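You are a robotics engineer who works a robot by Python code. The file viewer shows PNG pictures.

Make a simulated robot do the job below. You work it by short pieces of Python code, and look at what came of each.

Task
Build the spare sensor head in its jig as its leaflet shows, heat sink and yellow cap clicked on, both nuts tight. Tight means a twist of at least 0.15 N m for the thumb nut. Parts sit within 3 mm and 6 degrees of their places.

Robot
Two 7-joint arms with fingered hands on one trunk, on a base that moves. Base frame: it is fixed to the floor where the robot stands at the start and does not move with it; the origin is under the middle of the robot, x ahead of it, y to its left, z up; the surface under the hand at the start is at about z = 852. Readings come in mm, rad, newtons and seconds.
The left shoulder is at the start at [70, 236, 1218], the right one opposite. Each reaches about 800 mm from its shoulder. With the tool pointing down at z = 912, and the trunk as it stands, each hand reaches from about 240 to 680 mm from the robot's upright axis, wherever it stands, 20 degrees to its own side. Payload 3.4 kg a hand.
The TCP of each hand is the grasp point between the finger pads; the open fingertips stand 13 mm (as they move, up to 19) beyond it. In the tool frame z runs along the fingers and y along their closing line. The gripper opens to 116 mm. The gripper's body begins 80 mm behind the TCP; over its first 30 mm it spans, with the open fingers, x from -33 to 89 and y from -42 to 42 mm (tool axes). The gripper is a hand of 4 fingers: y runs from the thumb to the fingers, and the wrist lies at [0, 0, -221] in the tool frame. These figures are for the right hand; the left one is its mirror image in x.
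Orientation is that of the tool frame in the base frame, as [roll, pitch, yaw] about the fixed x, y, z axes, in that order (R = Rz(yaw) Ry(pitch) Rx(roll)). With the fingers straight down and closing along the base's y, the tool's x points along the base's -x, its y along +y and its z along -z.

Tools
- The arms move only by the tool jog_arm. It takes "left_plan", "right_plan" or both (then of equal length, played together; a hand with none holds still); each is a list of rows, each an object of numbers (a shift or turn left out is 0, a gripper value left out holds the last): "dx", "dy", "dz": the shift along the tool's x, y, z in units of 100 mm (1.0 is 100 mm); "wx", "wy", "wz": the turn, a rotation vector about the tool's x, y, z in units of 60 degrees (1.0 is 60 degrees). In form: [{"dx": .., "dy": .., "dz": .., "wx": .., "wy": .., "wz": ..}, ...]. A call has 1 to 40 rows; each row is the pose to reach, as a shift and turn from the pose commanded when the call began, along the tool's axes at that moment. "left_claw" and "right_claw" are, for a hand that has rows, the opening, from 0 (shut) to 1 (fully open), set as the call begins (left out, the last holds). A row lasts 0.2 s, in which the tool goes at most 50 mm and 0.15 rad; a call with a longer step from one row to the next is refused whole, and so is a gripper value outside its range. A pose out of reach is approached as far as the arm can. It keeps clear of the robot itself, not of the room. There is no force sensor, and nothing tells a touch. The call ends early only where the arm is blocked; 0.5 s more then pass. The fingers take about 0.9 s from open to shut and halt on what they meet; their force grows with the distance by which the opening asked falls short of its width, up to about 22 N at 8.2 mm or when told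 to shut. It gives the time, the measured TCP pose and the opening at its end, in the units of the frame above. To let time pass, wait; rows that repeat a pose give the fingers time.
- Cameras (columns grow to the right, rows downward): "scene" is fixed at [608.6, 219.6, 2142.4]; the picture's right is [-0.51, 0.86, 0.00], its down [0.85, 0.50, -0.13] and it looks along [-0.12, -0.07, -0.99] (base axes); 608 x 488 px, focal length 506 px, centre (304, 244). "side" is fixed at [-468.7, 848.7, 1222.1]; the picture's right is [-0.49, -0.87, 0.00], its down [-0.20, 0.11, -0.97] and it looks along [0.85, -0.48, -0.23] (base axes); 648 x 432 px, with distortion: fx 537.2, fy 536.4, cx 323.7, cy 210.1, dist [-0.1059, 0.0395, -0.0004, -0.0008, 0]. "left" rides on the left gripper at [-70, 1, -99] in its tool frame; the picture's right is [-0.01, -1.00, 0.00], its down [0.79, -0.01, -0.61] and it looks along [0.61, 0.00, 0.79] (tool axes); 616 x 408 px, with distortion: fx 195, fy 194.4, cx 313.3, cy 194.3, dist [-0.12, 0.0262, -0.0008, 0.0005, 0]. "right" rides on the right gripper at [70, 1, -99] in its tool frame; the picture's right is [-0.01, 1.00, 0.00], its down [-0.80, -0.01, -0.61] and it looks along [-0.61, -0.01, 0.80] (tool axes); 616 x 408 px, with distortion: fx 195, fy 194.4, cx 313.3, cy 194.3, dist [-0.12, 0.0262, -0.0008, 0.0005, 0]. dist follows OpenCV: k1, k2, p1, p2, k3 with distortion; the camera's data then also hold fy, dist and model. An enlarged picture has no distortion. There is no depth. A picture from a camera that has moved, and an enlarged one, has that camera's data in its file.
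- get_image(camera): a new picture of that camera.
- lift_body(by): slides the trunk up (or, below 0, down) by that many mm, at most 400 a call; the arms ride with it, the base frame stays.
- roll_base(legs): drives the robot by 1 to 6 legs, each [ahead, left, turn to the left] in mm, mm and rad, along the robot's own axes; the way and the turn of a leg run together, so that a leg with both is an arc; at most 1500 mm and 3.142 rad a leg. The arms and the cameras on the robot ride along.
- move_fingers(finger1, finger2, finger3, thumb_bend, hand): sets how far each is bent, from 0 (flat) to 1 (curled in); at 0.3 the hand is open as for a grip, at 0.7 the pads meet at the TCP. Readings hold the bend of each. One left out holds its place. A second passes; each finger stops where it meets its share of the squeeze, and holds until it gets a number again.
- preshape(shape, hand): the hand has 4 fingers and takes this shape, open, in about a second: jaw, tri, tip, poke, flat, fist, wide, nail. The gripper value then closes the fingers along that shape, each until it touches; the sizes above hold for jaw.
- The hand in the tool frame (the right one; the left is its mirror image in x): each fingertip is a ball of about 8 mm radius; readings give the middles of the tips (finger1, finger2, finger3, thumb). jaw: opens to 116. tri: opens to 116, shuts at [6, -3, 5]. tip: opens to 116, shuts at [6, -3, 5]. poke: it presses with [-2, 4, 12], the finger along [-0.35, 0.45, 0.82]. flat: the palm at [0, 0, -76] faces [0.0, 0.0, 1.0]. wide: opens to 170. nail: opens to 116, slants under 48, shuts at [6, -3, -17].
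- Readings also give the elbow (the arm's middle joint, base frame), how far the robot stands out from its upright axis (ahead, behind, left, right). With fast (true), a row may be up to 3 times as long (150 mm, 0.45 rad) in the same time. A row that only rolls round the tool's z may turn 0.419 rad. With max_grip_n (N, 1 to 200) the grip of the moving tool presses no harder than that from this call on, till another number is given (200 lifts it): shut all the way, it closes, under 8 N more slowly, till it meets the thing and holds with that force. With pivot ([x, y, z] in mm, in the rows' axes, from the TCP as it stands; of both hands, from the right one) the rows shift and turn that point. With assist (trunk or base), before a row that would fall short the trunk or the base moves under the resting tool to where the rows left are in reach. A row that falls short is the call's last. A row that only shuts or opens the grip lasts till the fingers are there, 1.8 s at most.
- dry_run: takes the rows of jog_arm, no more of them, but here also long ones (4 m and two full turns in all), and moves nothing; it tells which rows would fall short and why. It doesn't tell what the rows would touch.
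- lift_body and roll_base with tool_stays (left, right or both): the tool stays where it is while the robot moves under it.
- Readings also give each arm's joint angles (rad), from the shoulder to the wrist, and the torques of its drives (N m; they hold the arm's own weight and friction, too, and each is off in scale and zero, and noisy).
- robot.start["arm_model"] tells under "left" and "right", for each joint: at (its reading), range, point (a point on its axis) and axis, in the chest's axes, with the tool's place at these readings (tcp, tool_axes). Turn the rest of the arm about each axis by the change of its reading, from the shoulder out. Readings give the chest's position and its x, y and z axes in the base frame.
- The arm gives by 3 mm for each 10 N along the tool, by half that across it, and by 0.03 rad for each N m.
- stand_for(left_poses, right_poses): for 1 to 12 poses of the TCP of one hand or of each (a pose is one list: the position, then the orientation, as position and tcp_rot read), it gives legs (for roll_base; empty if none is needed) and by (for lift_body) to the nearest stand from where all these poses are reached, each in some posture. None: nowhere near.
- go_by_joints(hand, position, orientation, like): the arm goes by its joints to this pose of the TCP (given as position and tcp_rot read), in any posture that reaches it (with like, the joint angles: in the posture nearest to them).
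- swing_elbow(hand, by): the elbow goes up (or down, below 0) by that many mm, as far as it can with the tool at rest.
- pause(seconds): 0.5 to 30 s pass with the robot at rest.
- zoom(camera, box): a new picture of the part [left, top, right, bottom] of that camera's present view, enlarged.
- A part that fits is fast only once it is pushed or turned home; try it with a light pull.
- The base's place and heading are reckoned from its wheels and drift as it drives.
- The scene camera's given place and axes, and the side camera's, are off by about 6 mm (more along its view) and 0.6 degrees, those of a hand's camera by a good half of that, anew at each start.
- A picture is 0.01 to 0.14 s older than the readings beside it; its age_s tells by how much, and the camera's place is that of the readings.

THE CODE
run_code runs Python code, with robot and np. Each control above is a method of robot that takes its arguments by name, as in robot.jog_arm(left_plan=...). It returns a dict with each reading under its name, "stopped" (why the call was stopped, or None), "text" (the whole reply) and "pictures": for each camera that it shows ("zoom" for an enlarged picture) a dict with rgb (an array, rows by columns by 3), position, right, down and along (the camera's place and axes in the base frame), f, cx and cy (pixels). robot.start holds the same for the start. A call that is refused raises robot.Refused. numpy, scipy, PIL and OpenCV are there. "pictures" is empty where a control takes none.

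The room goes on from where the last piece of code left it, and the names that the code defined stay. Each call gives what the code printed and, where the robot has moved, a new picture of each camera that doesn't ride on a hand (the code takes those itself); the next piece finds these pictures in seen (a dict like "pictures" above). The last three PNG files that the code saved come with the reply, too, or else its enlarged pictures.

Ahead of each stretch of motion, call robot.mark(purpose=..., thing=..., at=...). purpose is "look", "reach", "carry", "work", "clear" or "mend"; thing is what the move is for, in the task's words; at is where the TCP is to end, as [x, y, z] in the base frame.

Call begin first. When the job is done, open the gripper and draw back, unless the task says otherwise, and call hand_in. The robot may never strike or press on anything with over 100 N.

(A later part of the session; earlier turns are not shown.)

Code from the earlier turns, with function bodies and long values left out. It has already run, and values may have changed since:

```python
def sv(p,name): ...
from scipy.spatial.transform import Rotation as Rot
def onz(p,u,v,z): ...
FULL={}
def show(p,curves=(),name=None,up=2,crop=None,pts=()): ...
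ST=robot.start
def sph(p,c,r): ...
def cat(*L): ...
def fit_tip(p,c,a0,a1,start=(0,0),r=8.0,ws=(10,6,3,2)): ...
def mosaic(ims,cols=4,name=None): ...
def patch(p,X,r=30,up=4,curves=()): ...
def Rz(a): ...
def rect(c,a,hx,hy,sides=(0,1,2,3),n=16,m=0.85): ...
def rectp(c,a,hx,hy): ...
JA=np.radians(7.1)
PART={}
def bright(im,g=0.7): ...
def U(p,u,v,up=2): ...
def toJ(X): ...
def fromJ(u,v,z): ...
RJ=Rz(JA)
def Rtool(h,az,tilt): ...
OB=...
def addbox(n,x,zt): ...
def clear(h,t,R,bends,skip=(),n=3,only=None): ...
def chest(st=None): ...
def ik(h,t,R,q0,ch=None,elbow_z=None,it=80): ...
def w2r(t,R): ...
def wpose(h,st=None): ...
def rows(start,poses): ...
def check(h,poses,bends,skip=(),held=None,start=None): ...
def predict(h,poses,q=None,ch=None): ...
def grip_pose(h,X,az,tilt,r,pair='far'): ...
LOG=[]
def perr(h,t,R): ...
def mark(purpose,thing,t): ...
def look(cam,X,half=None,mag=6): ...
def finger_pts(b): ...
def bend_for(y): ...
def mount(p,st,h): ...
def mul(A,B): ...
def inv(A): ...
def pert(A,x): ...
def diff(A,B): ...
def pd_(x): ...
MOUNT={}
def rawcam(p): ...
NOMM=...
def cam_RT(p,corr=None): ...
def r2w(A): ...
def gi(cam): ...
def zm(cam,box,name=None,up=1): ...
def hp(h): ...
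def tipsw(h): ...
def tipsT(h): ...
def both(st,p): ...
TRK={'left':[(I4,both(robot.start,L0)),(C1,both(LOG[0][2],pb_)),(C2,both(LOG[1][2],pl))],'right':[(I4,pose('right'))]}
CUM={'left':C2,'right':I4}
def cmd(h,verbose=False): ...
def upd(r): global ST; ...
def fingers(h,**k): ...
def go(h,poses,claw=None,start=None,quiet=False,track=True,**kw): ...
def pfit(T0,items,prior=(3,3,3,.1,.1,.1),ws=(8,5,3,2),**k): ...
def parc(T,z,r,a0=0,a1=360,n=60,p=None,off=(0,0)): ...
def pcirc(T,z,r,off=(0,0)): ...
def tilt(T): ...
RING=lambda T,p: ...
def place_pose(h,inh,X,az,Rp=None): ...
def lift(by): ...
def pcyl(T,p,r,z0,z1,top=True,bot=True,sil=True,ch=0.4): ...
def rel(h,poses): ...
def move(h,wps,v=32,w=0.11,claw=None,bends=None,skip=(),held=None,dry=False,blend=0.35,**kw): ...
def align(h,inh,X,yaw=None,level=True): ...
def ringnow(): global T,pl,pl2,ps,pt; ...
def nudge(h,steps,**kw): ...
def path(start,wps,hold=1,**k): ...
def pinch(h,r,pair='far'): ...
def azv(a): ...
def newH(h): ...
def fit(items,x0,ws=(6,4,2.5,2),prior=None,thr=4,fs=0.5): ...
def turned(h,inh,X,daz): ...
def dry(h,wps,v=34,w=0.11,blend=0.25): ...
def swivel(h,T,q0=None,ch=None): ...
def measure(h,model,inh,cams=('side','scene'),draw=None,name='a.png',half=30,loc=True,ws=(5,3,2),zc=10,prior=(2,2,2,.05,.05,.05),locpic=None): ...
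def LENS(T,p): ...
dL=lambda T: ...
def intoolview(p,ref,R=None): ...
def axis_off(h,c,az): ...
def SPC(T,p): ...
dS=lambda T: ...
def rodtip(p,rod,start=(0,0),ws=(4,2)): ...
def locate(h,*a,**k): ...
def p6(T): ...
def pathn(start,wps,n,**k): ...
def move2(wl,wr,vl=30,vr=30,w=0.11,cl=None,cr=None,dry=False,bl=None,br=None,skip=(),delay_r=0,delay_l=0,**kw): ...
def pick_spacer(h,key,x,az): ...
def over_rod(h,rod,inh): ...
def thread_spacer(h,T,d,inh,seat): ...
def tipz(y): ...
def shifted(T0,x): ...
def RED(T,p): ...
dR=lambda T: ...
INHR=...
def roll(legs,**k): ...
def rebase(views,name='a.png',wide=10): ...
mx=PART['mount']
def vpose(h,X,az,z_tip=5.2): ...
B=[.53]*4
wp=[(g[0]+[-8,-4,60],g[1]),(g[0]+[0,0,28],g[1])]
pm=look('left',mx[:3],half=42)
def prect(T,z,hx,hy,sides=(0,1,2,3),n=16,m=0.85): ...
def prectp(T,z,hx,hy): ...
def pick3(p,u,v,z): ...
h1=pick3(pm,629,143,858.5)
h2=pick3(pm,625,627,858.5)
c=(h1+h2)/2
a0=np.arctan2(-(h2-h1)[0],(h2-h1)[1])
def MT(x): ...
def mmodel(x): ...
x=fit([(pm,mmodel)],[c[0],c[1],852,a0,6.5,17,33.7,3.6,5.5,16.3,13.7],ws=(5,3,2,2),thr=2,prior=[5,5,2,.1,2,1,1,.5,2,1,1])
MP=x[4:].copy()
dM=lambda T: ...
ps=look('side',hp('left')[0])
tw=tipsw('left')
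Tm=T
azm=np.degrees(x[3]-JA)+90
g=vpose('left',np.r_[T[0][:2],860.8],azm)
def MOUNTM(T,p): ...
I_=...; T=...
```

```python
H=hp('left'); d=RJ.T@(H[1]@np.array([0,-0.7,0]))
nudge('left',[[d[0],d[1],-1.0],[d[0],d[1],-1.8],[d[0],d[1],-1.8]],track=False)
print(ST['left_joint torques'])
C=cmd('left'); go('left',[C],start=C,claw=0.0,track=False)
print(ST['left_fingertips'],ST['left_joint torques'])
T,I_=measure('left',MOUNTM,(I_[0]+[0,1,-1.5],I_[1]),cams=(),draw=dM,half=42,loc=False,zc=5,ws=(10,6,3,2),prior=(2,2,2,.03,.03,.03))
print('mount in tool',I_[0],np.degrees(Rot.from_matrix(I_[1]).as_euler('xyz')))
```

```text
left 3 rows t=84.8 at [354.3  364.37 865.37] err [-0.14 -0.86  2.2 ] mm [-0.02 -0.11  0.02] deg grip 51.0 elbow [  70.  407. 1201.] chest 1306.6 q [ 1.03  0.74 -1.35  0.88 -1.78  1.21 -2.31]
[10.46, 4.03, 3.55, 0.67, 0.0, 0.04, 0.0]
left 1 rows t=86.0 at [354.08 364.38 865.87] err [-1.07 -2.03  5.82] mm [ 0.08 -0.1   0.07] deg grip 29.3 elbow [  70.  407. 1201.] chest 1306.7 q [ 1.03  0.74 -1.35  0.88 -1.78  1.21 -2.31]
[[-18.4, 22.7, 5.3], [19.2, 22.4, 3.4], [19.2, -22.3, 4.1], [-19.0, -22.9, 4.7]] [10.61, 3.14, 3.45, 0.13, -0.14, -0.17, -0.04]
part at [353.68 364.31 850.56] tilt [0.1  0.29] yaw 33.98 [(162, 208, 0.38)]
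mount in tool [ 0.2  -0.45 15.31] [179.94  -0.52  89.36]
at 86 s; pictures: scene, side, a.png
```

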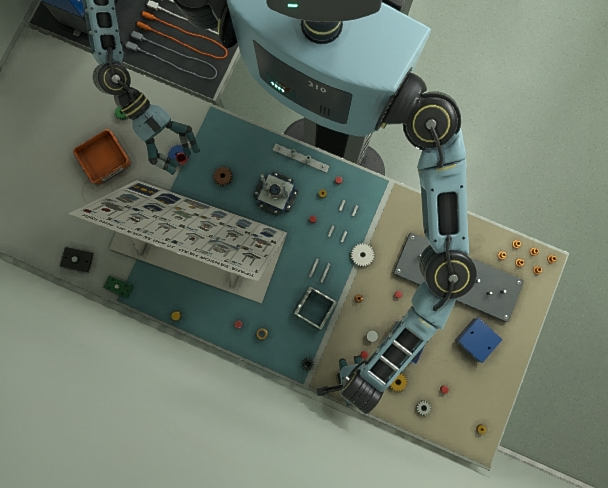

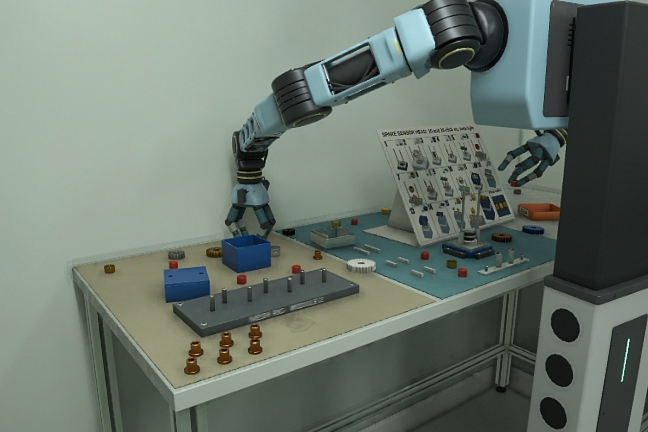

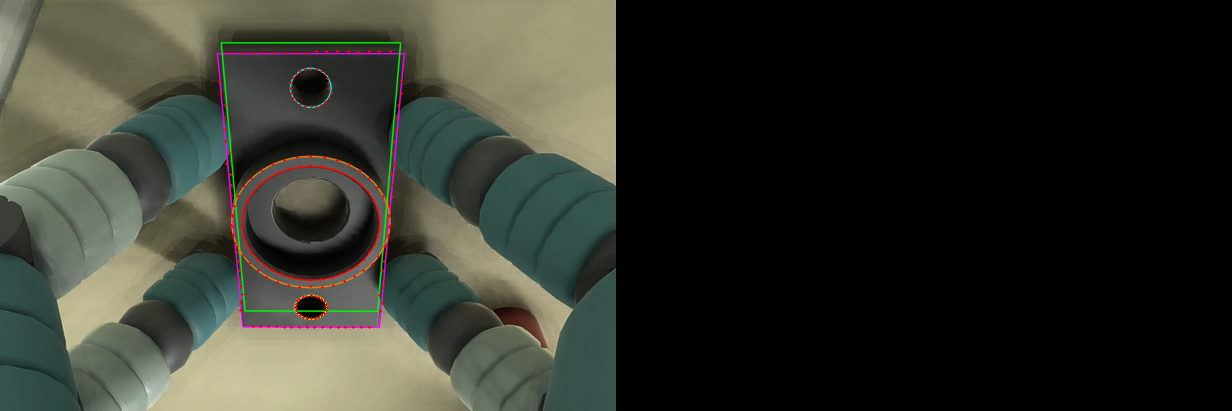

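```python
for h in CUM: print(h,np.abs(CUM[h][1].T@CUM[h][1]-np.eye(3)).max(),np.abs(cmd(h)[1].T@cmd(h)[1]-np.eye(3)).max())
def orth(R): u,s,vt=np.linalg.svd(R); return u@vt
def mul(A,B): return A[0]+A[1]@B[0],orth(A[1]@B[1])
for h in CUM: CUM[h]=(np.zeros(3),np.eye(3)); TRK[h]=[(CUM[h],hp(h))]
TRK['left']=[(CUM['left'],(hp('left')[0]-[0,0,1.2],hp('left')[1]))]
INHM=(I_[0],orth(I_[1])); INHR=(INHR[0],orth(INHR[1]))
for k in (MOUNT,NOMM): 
    for h in k: print(np.abs(k[h][1].T@k[h][1]-np.eye(3)).max())
print(rows(LOG[-1][1],[LOG[-1][1]]))
```

```text
left 0.47190849731058315 0.5074478999015197
right 6.989353540376442e-11 1.397868487629239e-10
1.2212453270876722e-15
6.661338147750939e-16
1.2212453270876722e-15
4.440892098500626e-16
[{'dx': 0.0, 'dy': 0.0, 'dz': 0.0, 'wx': 0.0, 'wy': 0.0, 'wz': 0.0}]
at 86 s; pictures: none, as the robot has not moved
```

```python
def lift(by):
    r=upd(robot.lift_body(by=by))
    for h in TRK:
        TRK[h]=[(C,(T[0]+[0,0,by],T[1])) for C,T in TRK[h]]; TRK[h].append((CUM[h],hp(h)))
    print('chest',ST['chest position'][2],'t',ST['time_s']); return r
mark('carry','black mount (step 5)',fromJ(0,0,921))
lift(100)
print(ST['left_fingertips'])
T,I_=measure('left',MOUNTM,INHM,cams=(),draw=dM,half=42,loc=False,zc=5,ws=(10,6,3,2),prior=(2,2,2,.03,.03,.03))
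print('mount in tool',I_[0],np.degrees(Rot.from_matrix(I_[1]).as_euler('xyz')))
ps=look('side',T[0]); sv(bright(patch(ps,T[0]+[0,0,8],r=140,up=3,curves=dM(T)[:2])),'b.png')
```

```text
chest 1406.2 t 88.0
[[-19.2, 3.0, -2.5], [18.5, 16.0, 3.3], [19.1, -17.2, 4.1], [-19.0, -8.7, 0.9]]
part at [354.22 362.77 950.64] tilt [-0.41  0.98] yaw 34.08 [(42, 208, 0.43)]
mount in tool [-1.63 -0.42 13.15] [178.97  -0.51  89.33]
at 90 s; pictures: scene, side, a.png, b.png
```

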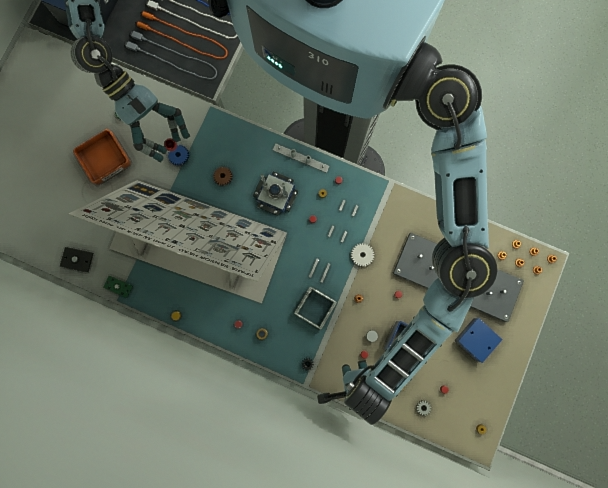

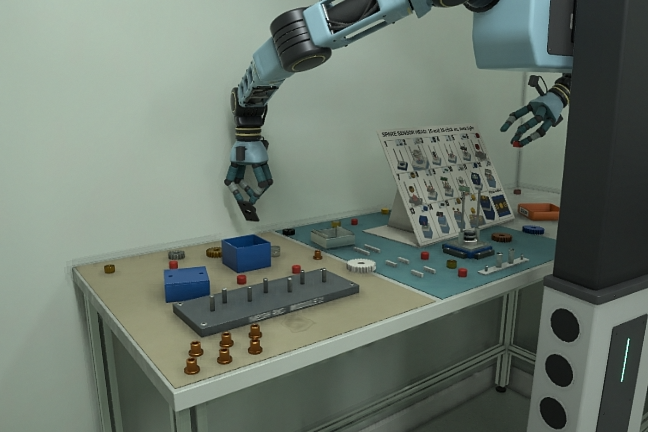

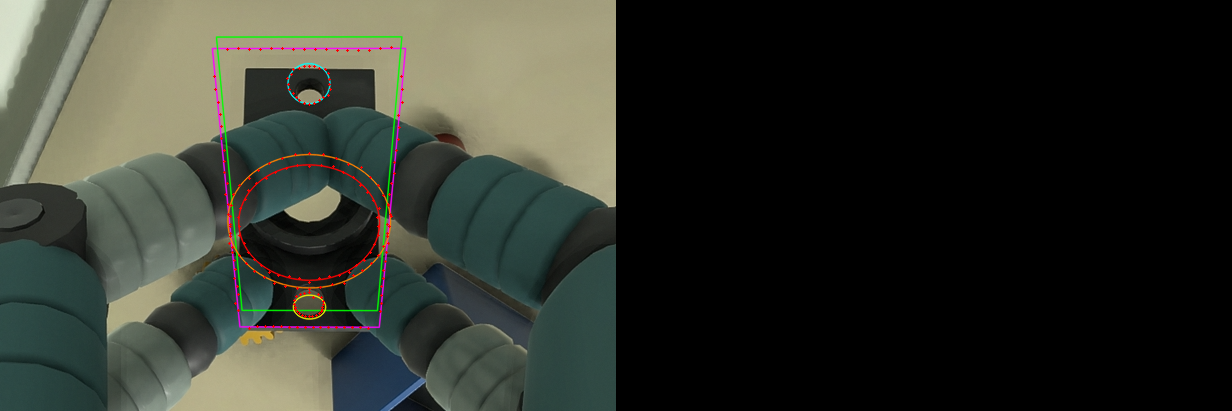

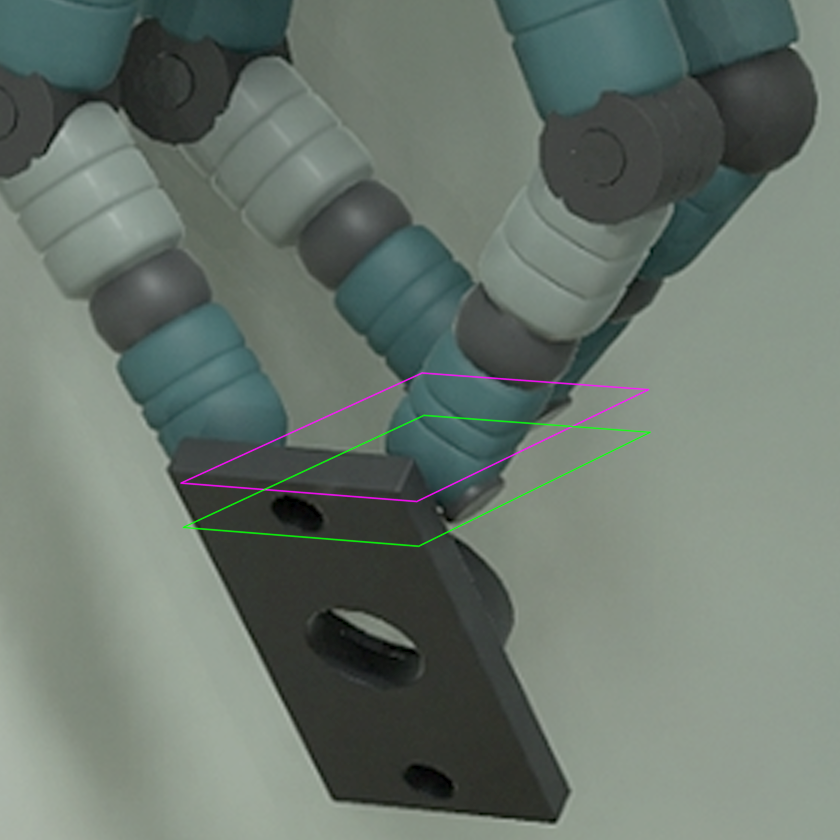

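```python
H=hp('left'); ps=look('side',H[0]-[0,0,25]); pm=look('left',H[0]-[0,0,25],half=45)
best=None
for ang in (35,42,49,56,63):
    Rr=H[1]@Rot.from_euler('y',ang,degrees=True).as_matrix()@INHM[1]
    if Rr[2,1]<0: Rr=H[1]@Rot.from_euler('y',-ang,degrees=True).as_matrix()@INHM[1]
    piv=H[0]+H[1]@[19,0,9]; T0=(piv-Rr@np.array([0,19,6]),Rr)
    f=lambda T:cat(prect(T,0,MP[1],MP[2]),parc(T,0,3.6,off=(0,27.5),n=16),parc(T,0,3.6,off=(0,-27.5),n=16),parc(T,0,8,n=24))
    g_=lambda T:cat(prect(T,MP[0],MP[1],MP[2],sides=(3,)),parc(T,MP[0],3.7,off=(0,-27.5),n=20),parc(T,MP[0],3.7,off=(0,27.5),n=20))
    T=pfit(T0,[(ps,f),(pm,g_)],ws=(14,8,4,2),prior=(6,6,6,.2,.2,.2),thr=2); sc=sum(i[0] for i in fit.info)
    if best is None or sc>best[0]: best=(sc,T,fit.info)
T=best[1]; print(best[2],toJ(T[0]),'pitch',np.degrees(np.arcsin(T[1][2,1])),'roll',np.degrees(np.arcsin(T[1][2,0])))
print('low edge',[toJ(T[0]+T[1]@[s*17,-34,0]) for s in(1,-1)],'high edge',[toJ(T[0]+T[1]@[s*17,34,0]) for s in(1,-1)])
print('tips in part',[(T[1].T@(t_-T[0])).round(1) for t_ in tipsw('left')])
mosaic([bright(show(p,dM(T)[:4],up=1)) for p in (ps,pm)],2,'a.png');
```

```text
[(66, 120, 0.41), (13, 56, 0.59)] [343.96 377.66 933.87] pitch 57.06225783324822 roll -0.26662649677623806
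low edge [array([368.01, 370.74, 905.25]), array([339.04, 352.94, 905.41])] high edge [array([348.88, 402.38, 962.32]), array([319.91, 384.58, 962.48])]
tips in part [array([ 4.7,  7.9, 47.4]), array([16.5, 23.9, 12.4]), array([-16.7,  22.7,  12.2]), array([-7. ,  4.9, 45.7])]
at 93 s; pictures: a.png
```

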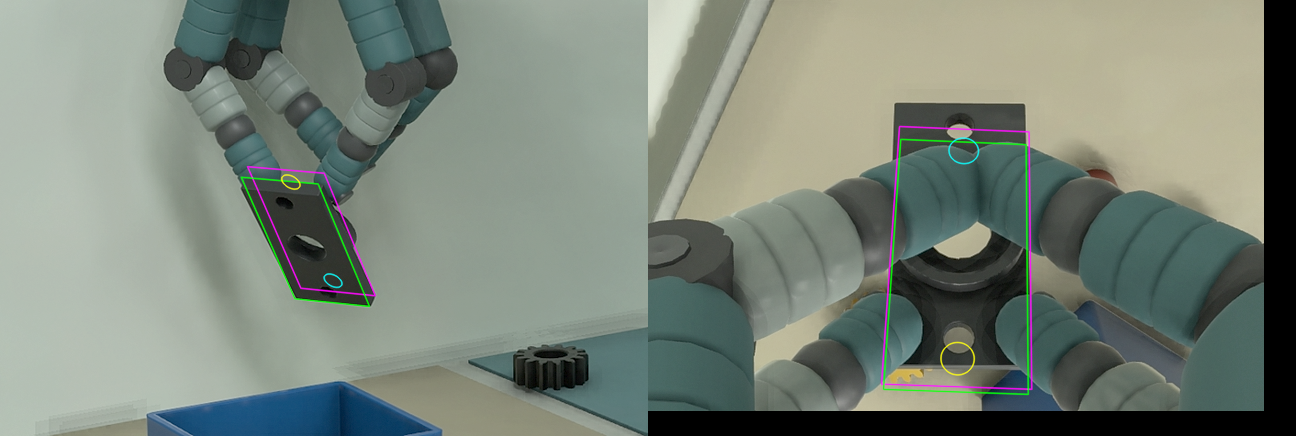

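```python
mark('mend','black mount (step 5)',g[0])
lift(-50)
H=hp('left'); print(ST['left_fingertips'],toJ(H[0]))
b=azv(azm); z1=866.5
L=53.0; wp=[]
for th in (50,42,32,20,8,0):
    hgt=L*np.sin(np.radians(th)); wp.append((np.r_[H[0][:2],z1+hgt]+b*(L*np.cos(np.radians(th))-L*np.cos(np.radians(50)))*0.7,H[1]))
print(dry('left',wp,v=9))
move('left',wp,v=9,track=False)
H=hp('left'); pm=look('left',H[0]-[0,0,12],half=50); print(ST['left_fingertips'],ST['left_joint torques'])
sv(bright(show(pm,up=1)),'a.png')
```

```text
chest 1356.5 t 94.3
[[-19.1, 2.3, -1.8], [18.5, 16.0, 3.3], [19.2, -15.2, 2.8], [-19.0, -8.4, 0.2]] [354.4  364.17 914.36]
(10, 'every row is in reach')
left 10 rows t=98.4 at [346.14 375.09 877.13] err [-0.63 -0.32 10.74] mm [-0.47 -0.63 -0.03] deg grip 0.2 elbow [  73.  389. 1234.] chest 1355.9 q [ 0.98  0.67 -1.34  0.7  -1.75  1.11 -2.42]
[[-18.7, 5.6, 4.1], [19.6, 5.8, 5.3], [18.7, -6.3, 5.2], [-18.5, -6.5, 3.9]] [2.54, 2.47, -0.35, -0.73, -0.52, -0.46, 0.01]
at 98 s; pictures: scene, side, a.png
```

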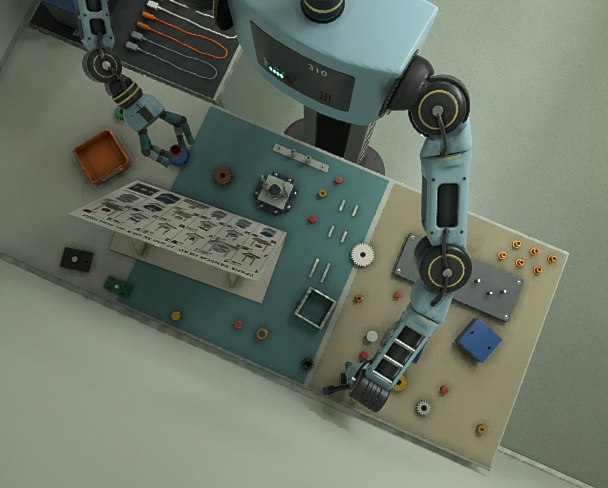

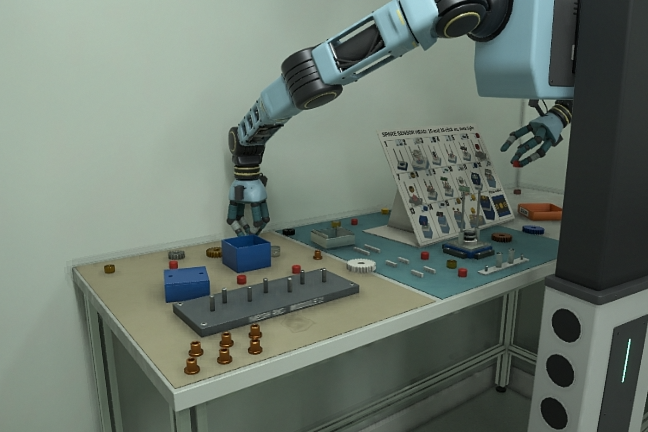

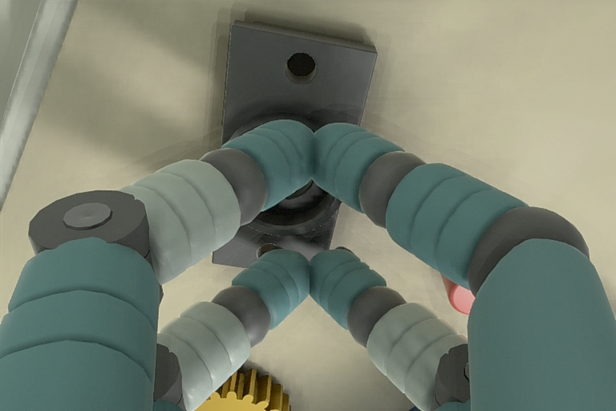

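```python
C=cmd('left')
go('left',[(C[0]+[0,0,z],C[1]) for z in (8,16,23,26,26)],start=C,claw=0.42)
TRK['left']=TRK['left'][-1:]
H=hp('left'); pm=look('left',np.r_[H[0][:2],857],half=55); print(ST['left_fingertips'])
sv(bright(show(pm)),'a.png')
```

```text
left 5 rows t=99.8 at [347.05 375.01 892.45] err [ 0.27 -0.29  0.07] mm [-0.2  -0.03 -0.03] deg grip 47.6 elbow [  68.  404. 1242.] chest 1356.1 q [ 1.    0.74 -1.35  0.83 -1.77  1.15 -2.35]
[[-17.9, 32.6, 5.3], [18.3, 33.2, 4.6], [19.3, -32.3, 4.3], [-18.4, -32.5, 5.6]]
at 100 s; pictures: scene, side, a.png
```

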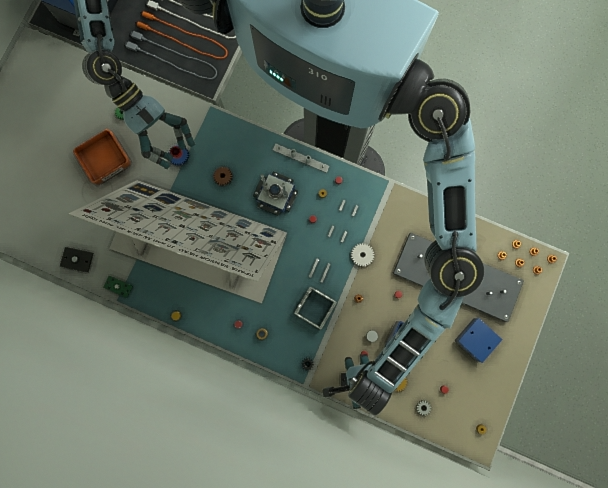

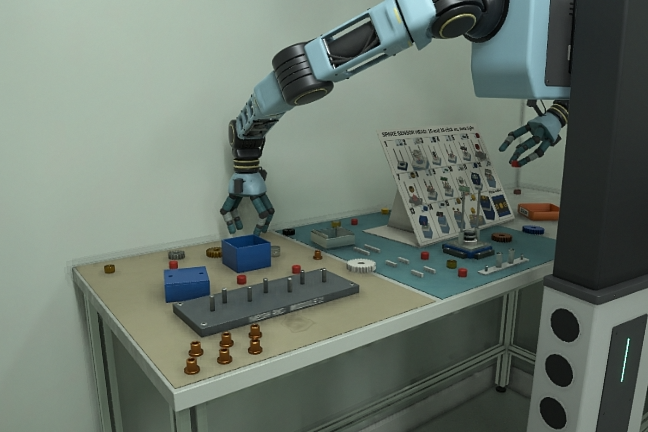

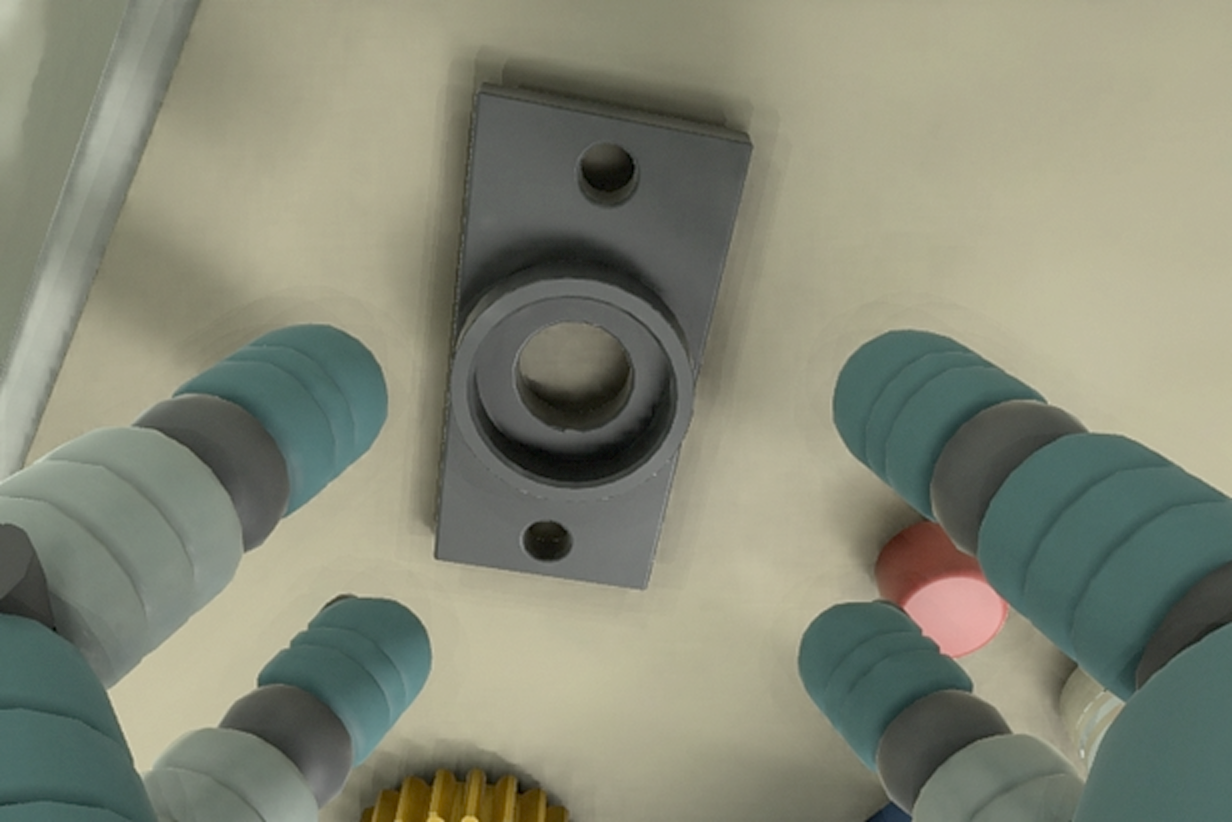

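```python
import inspect
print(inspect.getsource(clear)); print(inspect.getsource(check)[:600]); print(MP, list(OB.keys()))
gi('left'); 
c=fromJ(347,375,857)
pm=look('left',c,half=48)
a=pick3(pm,608,174,858); b=pick3(pm,547,540,858)
print(toJ(a),toJ(b),np.linalg.norm(a-b))
show(pm,[a,b],name='a.png')
sv(FULL['left'],'b.png')
print(ST['left_fingertips'],{k:v for k,v in ST.items() if 'bend' in k})
```

```text
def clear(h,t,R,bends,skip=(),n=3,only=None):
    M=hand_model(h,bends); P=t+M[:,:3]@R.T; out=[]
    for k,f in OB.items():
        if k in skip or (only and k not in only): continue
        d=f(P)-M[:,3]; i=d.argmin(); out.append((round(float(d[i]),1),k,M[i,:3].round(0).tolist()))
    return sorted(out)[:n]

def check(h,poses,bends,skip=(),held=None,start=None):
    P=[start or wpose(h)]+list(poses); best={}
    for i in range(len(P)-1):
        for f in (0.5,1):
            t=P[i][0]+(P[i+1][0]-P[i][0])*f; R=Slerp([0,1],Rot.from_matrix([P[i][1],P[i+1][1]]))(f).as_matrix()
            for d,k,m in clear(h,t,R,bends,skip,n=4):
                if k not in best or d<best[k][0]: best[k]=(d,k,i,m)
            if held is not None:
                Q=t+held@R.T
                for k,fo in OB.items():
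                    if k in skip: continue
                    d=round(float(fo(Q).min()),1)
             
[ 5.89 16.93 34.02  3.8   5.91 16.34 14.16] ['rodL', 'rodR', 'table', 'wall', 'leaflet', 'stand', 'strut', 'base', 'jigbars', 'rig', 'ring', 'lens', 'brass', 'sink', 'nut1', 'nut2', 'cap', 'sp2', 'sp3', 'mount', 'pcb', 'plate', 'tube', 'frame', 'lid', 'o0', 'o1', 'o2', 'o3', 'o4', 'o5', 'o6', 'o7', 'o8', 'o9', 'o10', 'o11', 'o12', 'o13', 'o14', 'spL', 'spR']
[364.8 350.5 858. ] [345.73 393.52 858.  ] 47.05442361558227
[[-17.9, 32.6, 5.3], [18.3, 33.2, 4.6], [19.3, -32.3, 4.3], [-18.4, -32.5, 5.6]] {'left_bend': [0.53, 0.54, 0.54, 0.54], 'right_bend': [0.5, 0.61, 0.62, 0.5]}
at 100 s; pictures: a.png, b.png
```

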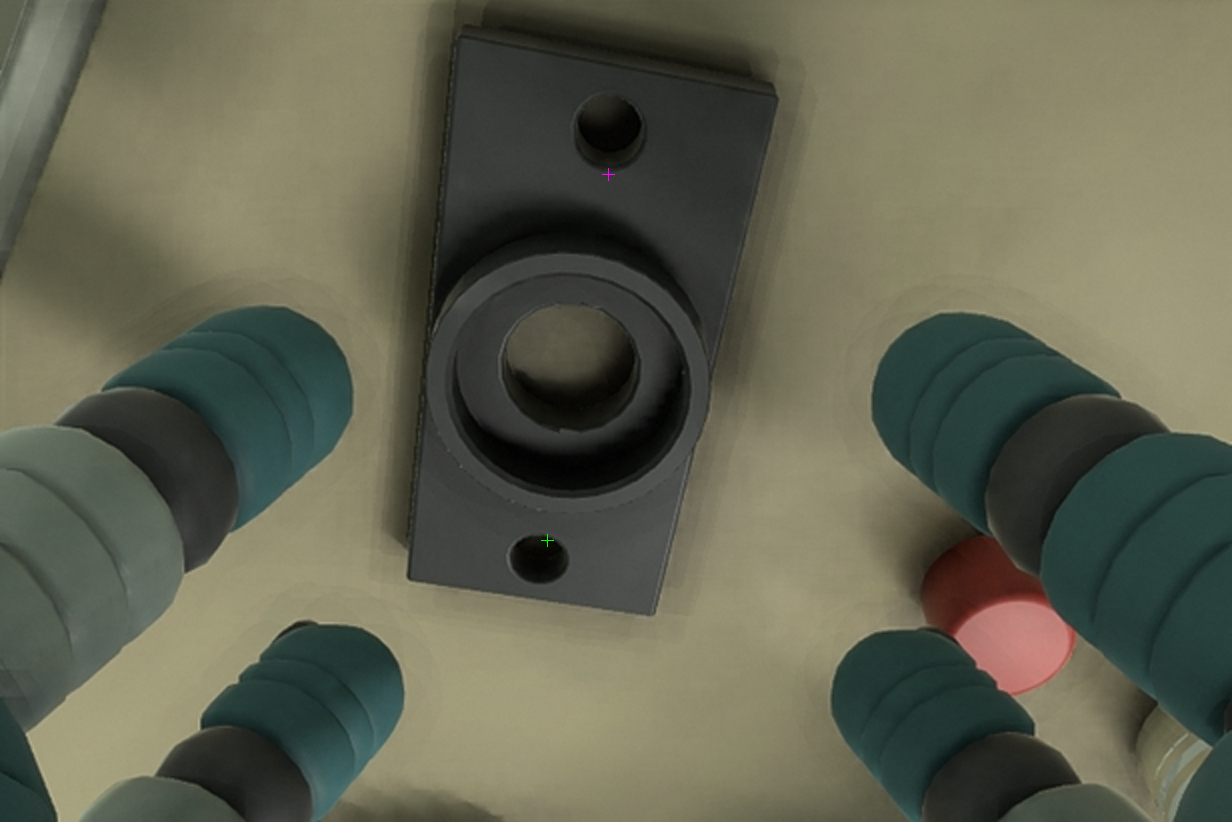

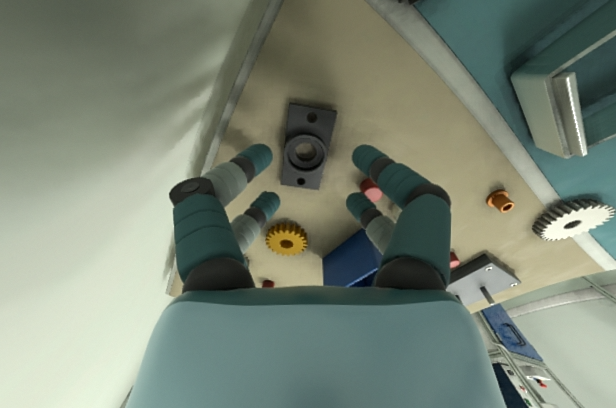

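```python
a=pick3(pm,610,128,858); b=pick3(pm,539,558,858)
print(toJ(a),toJ(b),np.linalg.norm(a-b))
c=(a+b)/2; yv=(a-b)/np.linalg.norm(a-b); yaw=np.arctan2(yv[1],yv[0])-np.pi/2
T0=(np.r_[c[:2],852.2],Rz(yaw))
def MOUNTM(T,p):
    t,hx,hy,rh,hc,ro,ri=MP
    if p['cam']=='side': return cat(parc(T,t+hc,ro,n=40),prect(T,0,hx,hy,sides=(1,2)))
    return cat(prect(T,t,hx,hy,sides=(1,3)),prect(T,t-.3,hx,hy,sides=(0,2),n=24),parc(T,t,rh,off=(0,27.5),n=24),parc(T,t,rh,off=(0,-27.5),n=24),parc(T,t+hc,ro,n=40),parc(T,t+hc,ri,n=40))
Tm=pfit(T0,[(pm,lambda T:MOUNTM(T,pm))],prior=(3,3,3,.01,.01,.1),ws=(8,5,3,2)); print(fit.info,toJ(Tm[0]),tilt(Tm),'long axis az',np.degrees(np.arctan2(Tm[1][1,1],Tm[1][0,1])-JA))
show(pm,dM(Tm),name='a.png')
H=hp('left'); print(toJ(H[0]),'tool -x az',np.degrees(np.arctan2(-H[1][1,0],-H[1][0,0])-JA), H[1][:,2])
print('in tool',H[1].T@(Tm[0]-H[0]))
```

```text
[367.24 346.45 858.  ] [345.13 396.46 858.  ] 54.682313179362254
[(180, 208, 0.33)] [355.67 372.43 850.5 ] [0.26 0.25] long axis az -66.08669099174264
[347.05 375.01 892.45] tool -x az -56.64632104896906 [ 0. -0. -1.]
in tool [-6.76  5.67 41.99]
at 100 s; pictures: a.png
```

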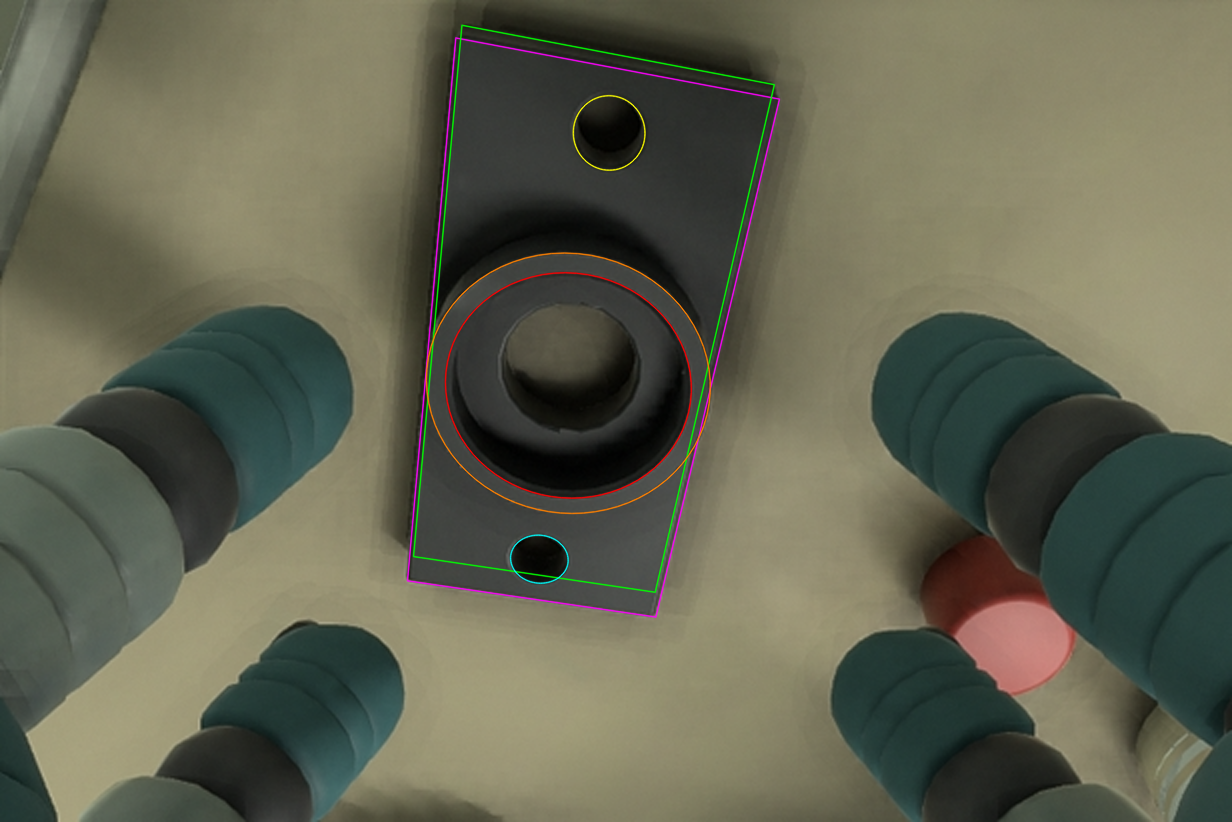

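```python
yaw=np.arctan2(Tm[1][1,0],Tm[1][0,0])
addbox('mount',[Tm[0][0],Tm[0][1],0,yaw,17,34],858)
azm=np.degrees(np.arctan2(Tm[1][1,1],Tm[1][0,1])-JA)+180; print(azm)
R=Rtool('left',azm,0); g=(Tm[0]+[0,0,9.6]-R@np.array([-19,0,5.2]),R); print(toJ(g[0]), 'check -x az',np.degrees(np.arctan2(-R[1,0],-R[0,0])-JA))
pre=(g[0]+[0,0,14],R)
move('left',[pre,g],v=14,bends=[.535]*4,dry=True)
print(clear('left',*g,[.535]*4,n=6))
o4=pick3(pm,1014,648,863); print(toJ(o4), R.T@(o4-g[0]))
```

```text
113.91330900825736
[347.97 389.8  865.3 ] check -x az -66.08669099174264
clear [(0.1, 'table', 4, [-19.0, 32.0, 5.0]), (7.2, 'mount', 4, [-19.0, 32.0, 5.0]), (10.3, 'o4', 4, [19.0, -37.0, -7.0]), (26.9, 'wall', 2, [-19.0, 51.0, -40.0])]
6 every row is in reach [ 0.98  0.61 -1.34  0.55 -1.72  1.1  -2.68] 0.0 elbow [  78.  373. 1228.]
[(0.1, 'table', [-19.0, 32.0, 5.0]), (7.2, 'mount', [-19.0, 32.0, 5.0]), (10.3, 'o4', [19.0, -37.0, -7.0]), (26.9, 'wall', [-19.0, 51.0, -40.0]), (33.8, 'tube', [19.0, -51.0, -40.0]), (39.0, 'o9', [19.0, 32.0, 5.0])]
[286.9  370.57 863.  ] [  7.18 -63.62   2.3 ]
at 100 s; pictures: scene, side
```

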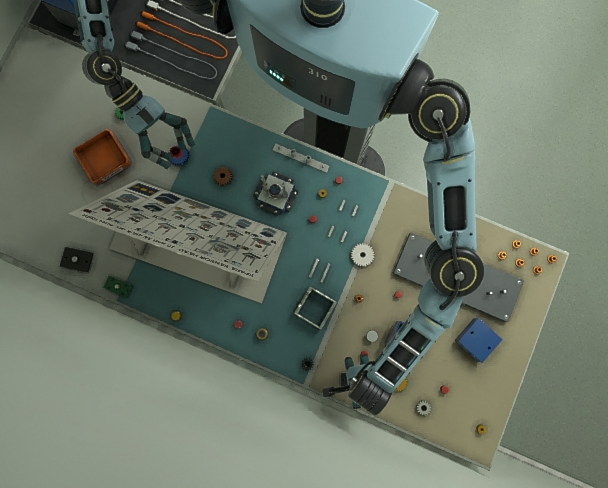

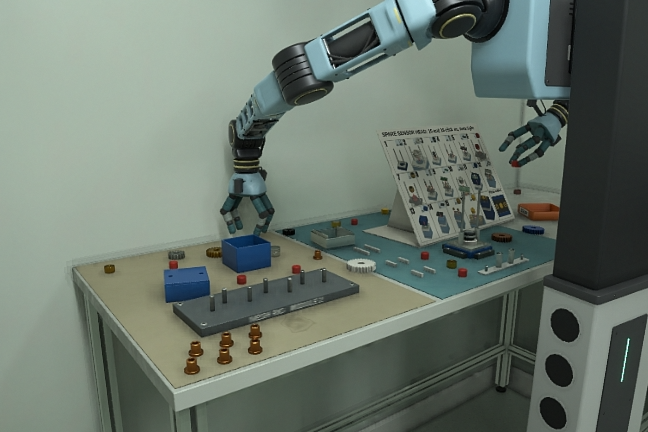

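```python
mark('mend','black mount',g[0])
g1=(g[0]+[0,0,0.6],R)
move('left',[pre,g1],v=14)
H=hp('left'); pm=look('left',Tm[0]+[0,0,6],half=42)
Tm2=pfit(Tm,[(pm,lambda T:MOUNTM(T,pm))],prior=(3,3,3,.01,.01,.1),ws=(10,6,3,2)); print(fit.info,toJ(Tm2[0]),tilt(Tm2))
I=mul(inv(H),Tm2); print('in tool',I[0],'rot',np.degrees(np.arctan2(I[1][1,1],-I[1][0,1])),ST['left_fingertips'],ST['left_joint torques'])
show(pm,dM(Tm2),name='a.png');
```

```text
left 6 rows t=101.2 at [347.24 389.55 867.06] err [-0.69 -0.34  1.16] mm [-0.21 -0.02  0.05] deg grip 47.7 elbow [  76.  383. 1228.] chest 1356.1 q [ 0.98  0.64 -1.34  0.61 -1.73  1.1  -2.65]
[(154, 208, 0.41)] [355.41 372.45 850.86] [0.37 0.28]
in tool [-18.89   0.54  16.26] rot -0.020149566725843174 [[-17.9, 32.6, 5.3], [18.3, 33.2, 4.6], [19.3, -32.3, 4.3], [-18.4, -32.5, 5.6]] [11.25, 3.39, 2.7, -0.06, -0.06, -0.07, -0.01]
at 101 s; pictures: scene, side, a.png
```

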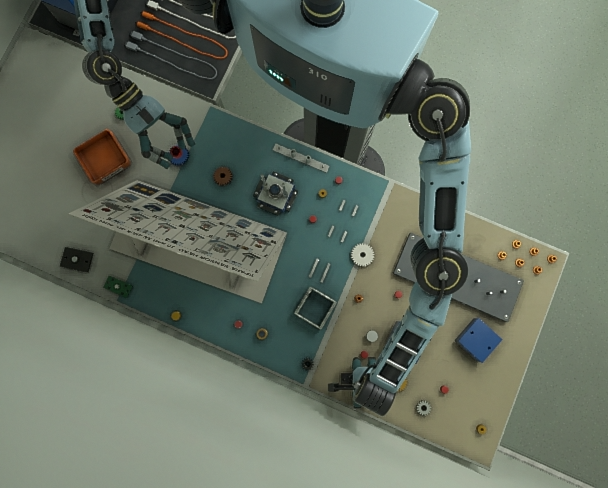

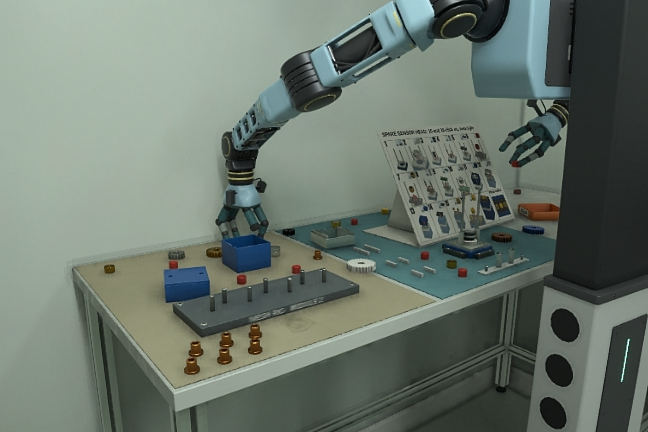

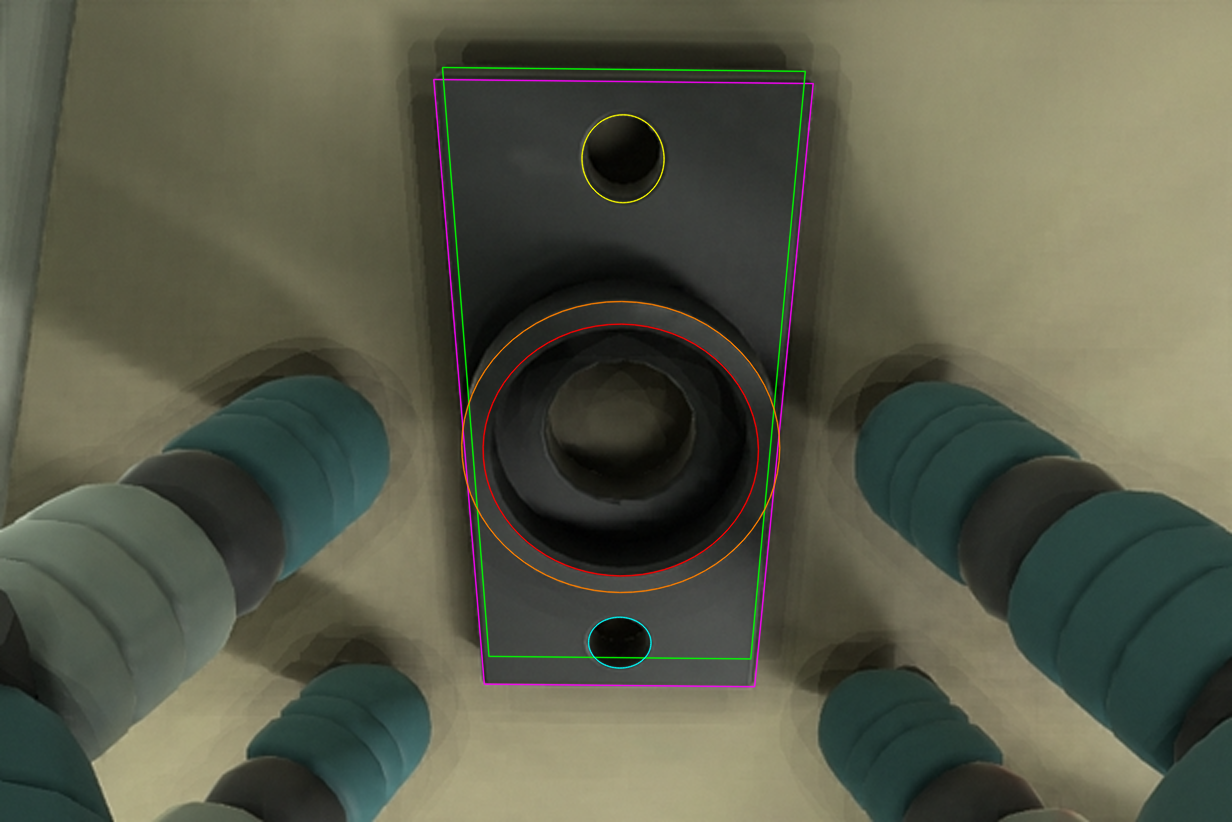

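```python
nudge('left',[[0,0,-1.2],[0,0,-1.2]])
fingers('left',finger1=0.7,thumb_bend=0.7)
H=hp('left'); pm=look('left',Tm[0]+[0,0,6],half=42)
Tm2=pfit(Tm,[(pm,lambda T:MOUNTM(T,pm))],prior=(3,3,3,.03,.03,.1),ws=(10,6,3,2)); print(fit.info,toJ(Tm2[0]),tilt(Tm2))
I=mul(inv(H),Tm2); print('in tool',I[0],'rot',np.degrees(np.arctan2(I[1][1,1],-I[1][0,1])),ST['left_fingertips'],ST['left_joint torques'])
show(pm,dM(Tm2),name='a.png');
```

```text
left 2 rows t=101.8 at [347.67 390.25 865.13] err [ 0.07  0.64 -0.26] mm [ 0.05 -0.09  0.13] deg grip 47.7 elbow [  76.  381. 1231.] chest 1356.1 q [ 0.98  0.64 -1.34  0.6  -1.73  1.1  -2.65]
t 102.8 bend [0.58, 0.54, 0.54, 0.68] tips [[-19.1, 25.0, 6.1], [18.3, 33.2, 4.6], [19.3, -32.3, 4.3], [-18.7, -20.2, 8.4]] w 29.9
[(140, 208, 0.42)] [356.   371.9  851.22] [0.3  0.61]
in tool [-19.74   2.71  18.24] rot -0.10955487673877333 [[-19.1, 25.0, 6.1], [18.3, 33.2, 4.6], [19.3, -32.3, 4.3], [-18.7, -20.2, 8.4]] [9.57, 2.29, 2.03, -0.13, -0.03, -0.87, 0.0]
at 103 s; pictures: scene, side, a.png
```

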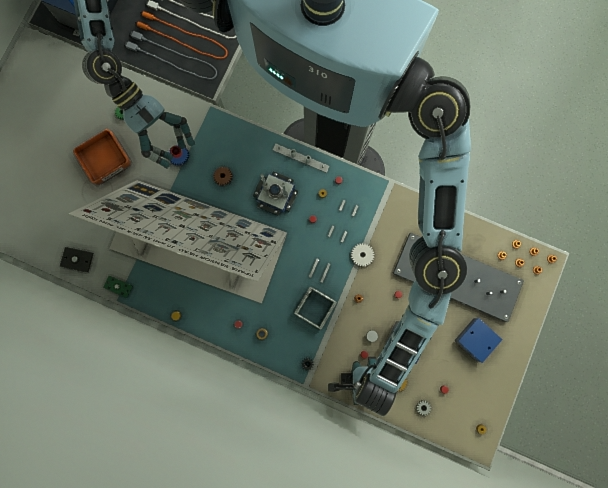

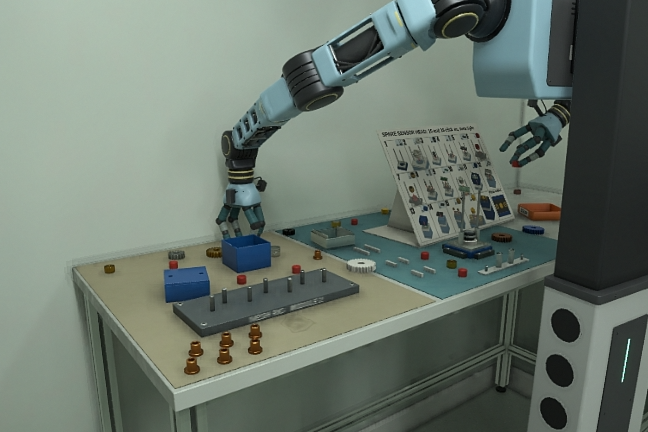

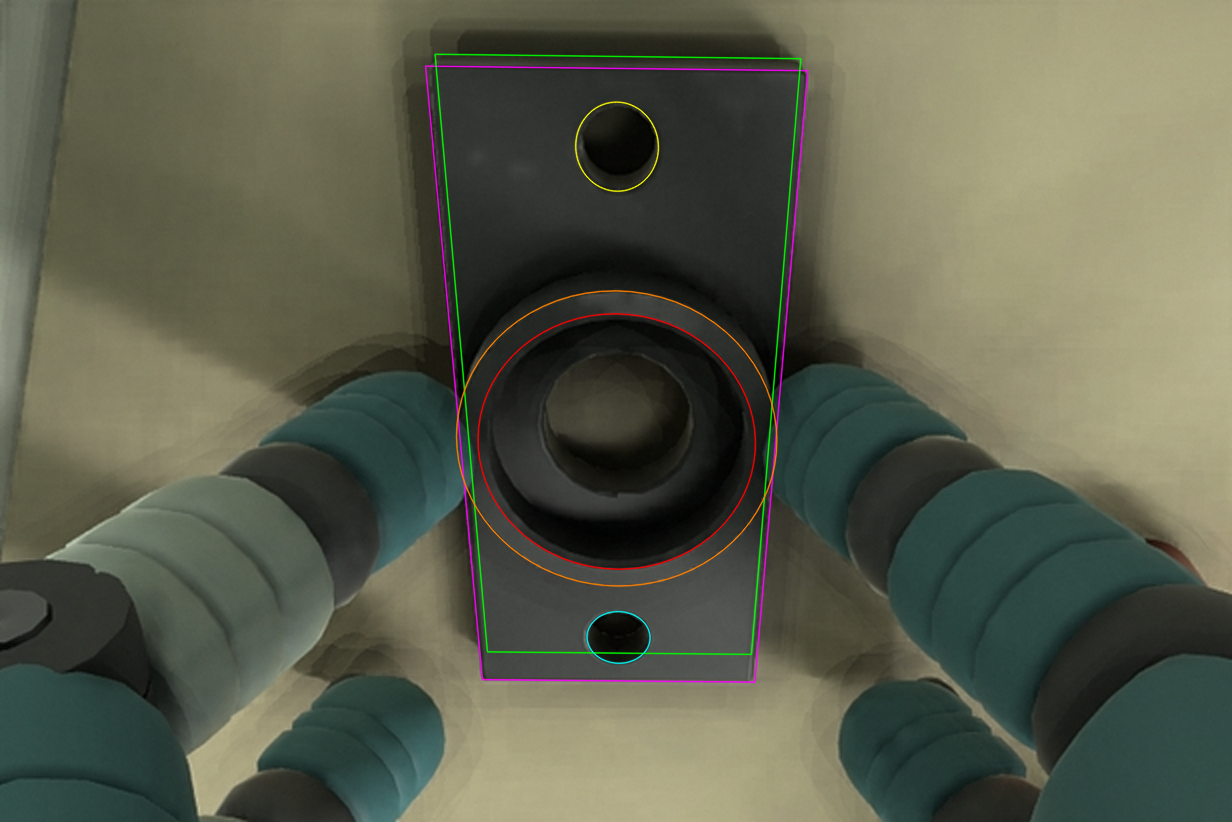

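```python
mark('carry','black mount',fromJ(0,19,1035))
nudge('left',[[0,0,2],[0,0,4],[0,0,6],[0,0,9],[0,0,12],[0,0,12]])
H=hp('left'); T0=mul(H,I); pm=look('left',T0[0]+[0,0,6],half=42)
Tm2=pfit(T0,[(pm,lambda T:MOUNTM(T,pm))],prior=(3,3,3,.1,.1,.1),ws=(12,8,5,3,2)); print(fit.info,toJ(Tm2[0]),tilt(Tm2))
I=mul(inv(H),Tm2); print('in tool',I[0],'rot',np.degrees(np.arctan2(I[1][1,1],-I[1][0,1])),ST['left_fingertips'],ST['left_bend'],ST['left_joint torques'])
show(pm,dM(Tm2),name='a.png');
```

```text
left 6 rows t=104.2 at [348.   390.69 877.18] err [ 0.31  0.8  -0.09] mm [ 0.03 -0.05 -0.05] deg grip 29.4 elbow [  74.  393. 1234.] chest 1355.6 q [ 0.99  0.68 -1.35  0.68 -1.74  1.12 -2.62]
[(145, 208, 0.43)] [358.86 373.55 858.18] [-0.99 -0.29]
in tool [-20.04   2.94  19.04] rot 0.3217951971159539 [[-18.6, 24.1, 7.5], [18.3, 33.2, 4.6], [19.3, -32.3, 4.3], [-18.4, -18.8, 9.9]] [0.58, 0.54, 0.54, 0.69] [12.21, 4.55, 3.39, 0.43, 0.06, 0.08, -0.03]
at 104 s; pictures: scene, side, a.png
```

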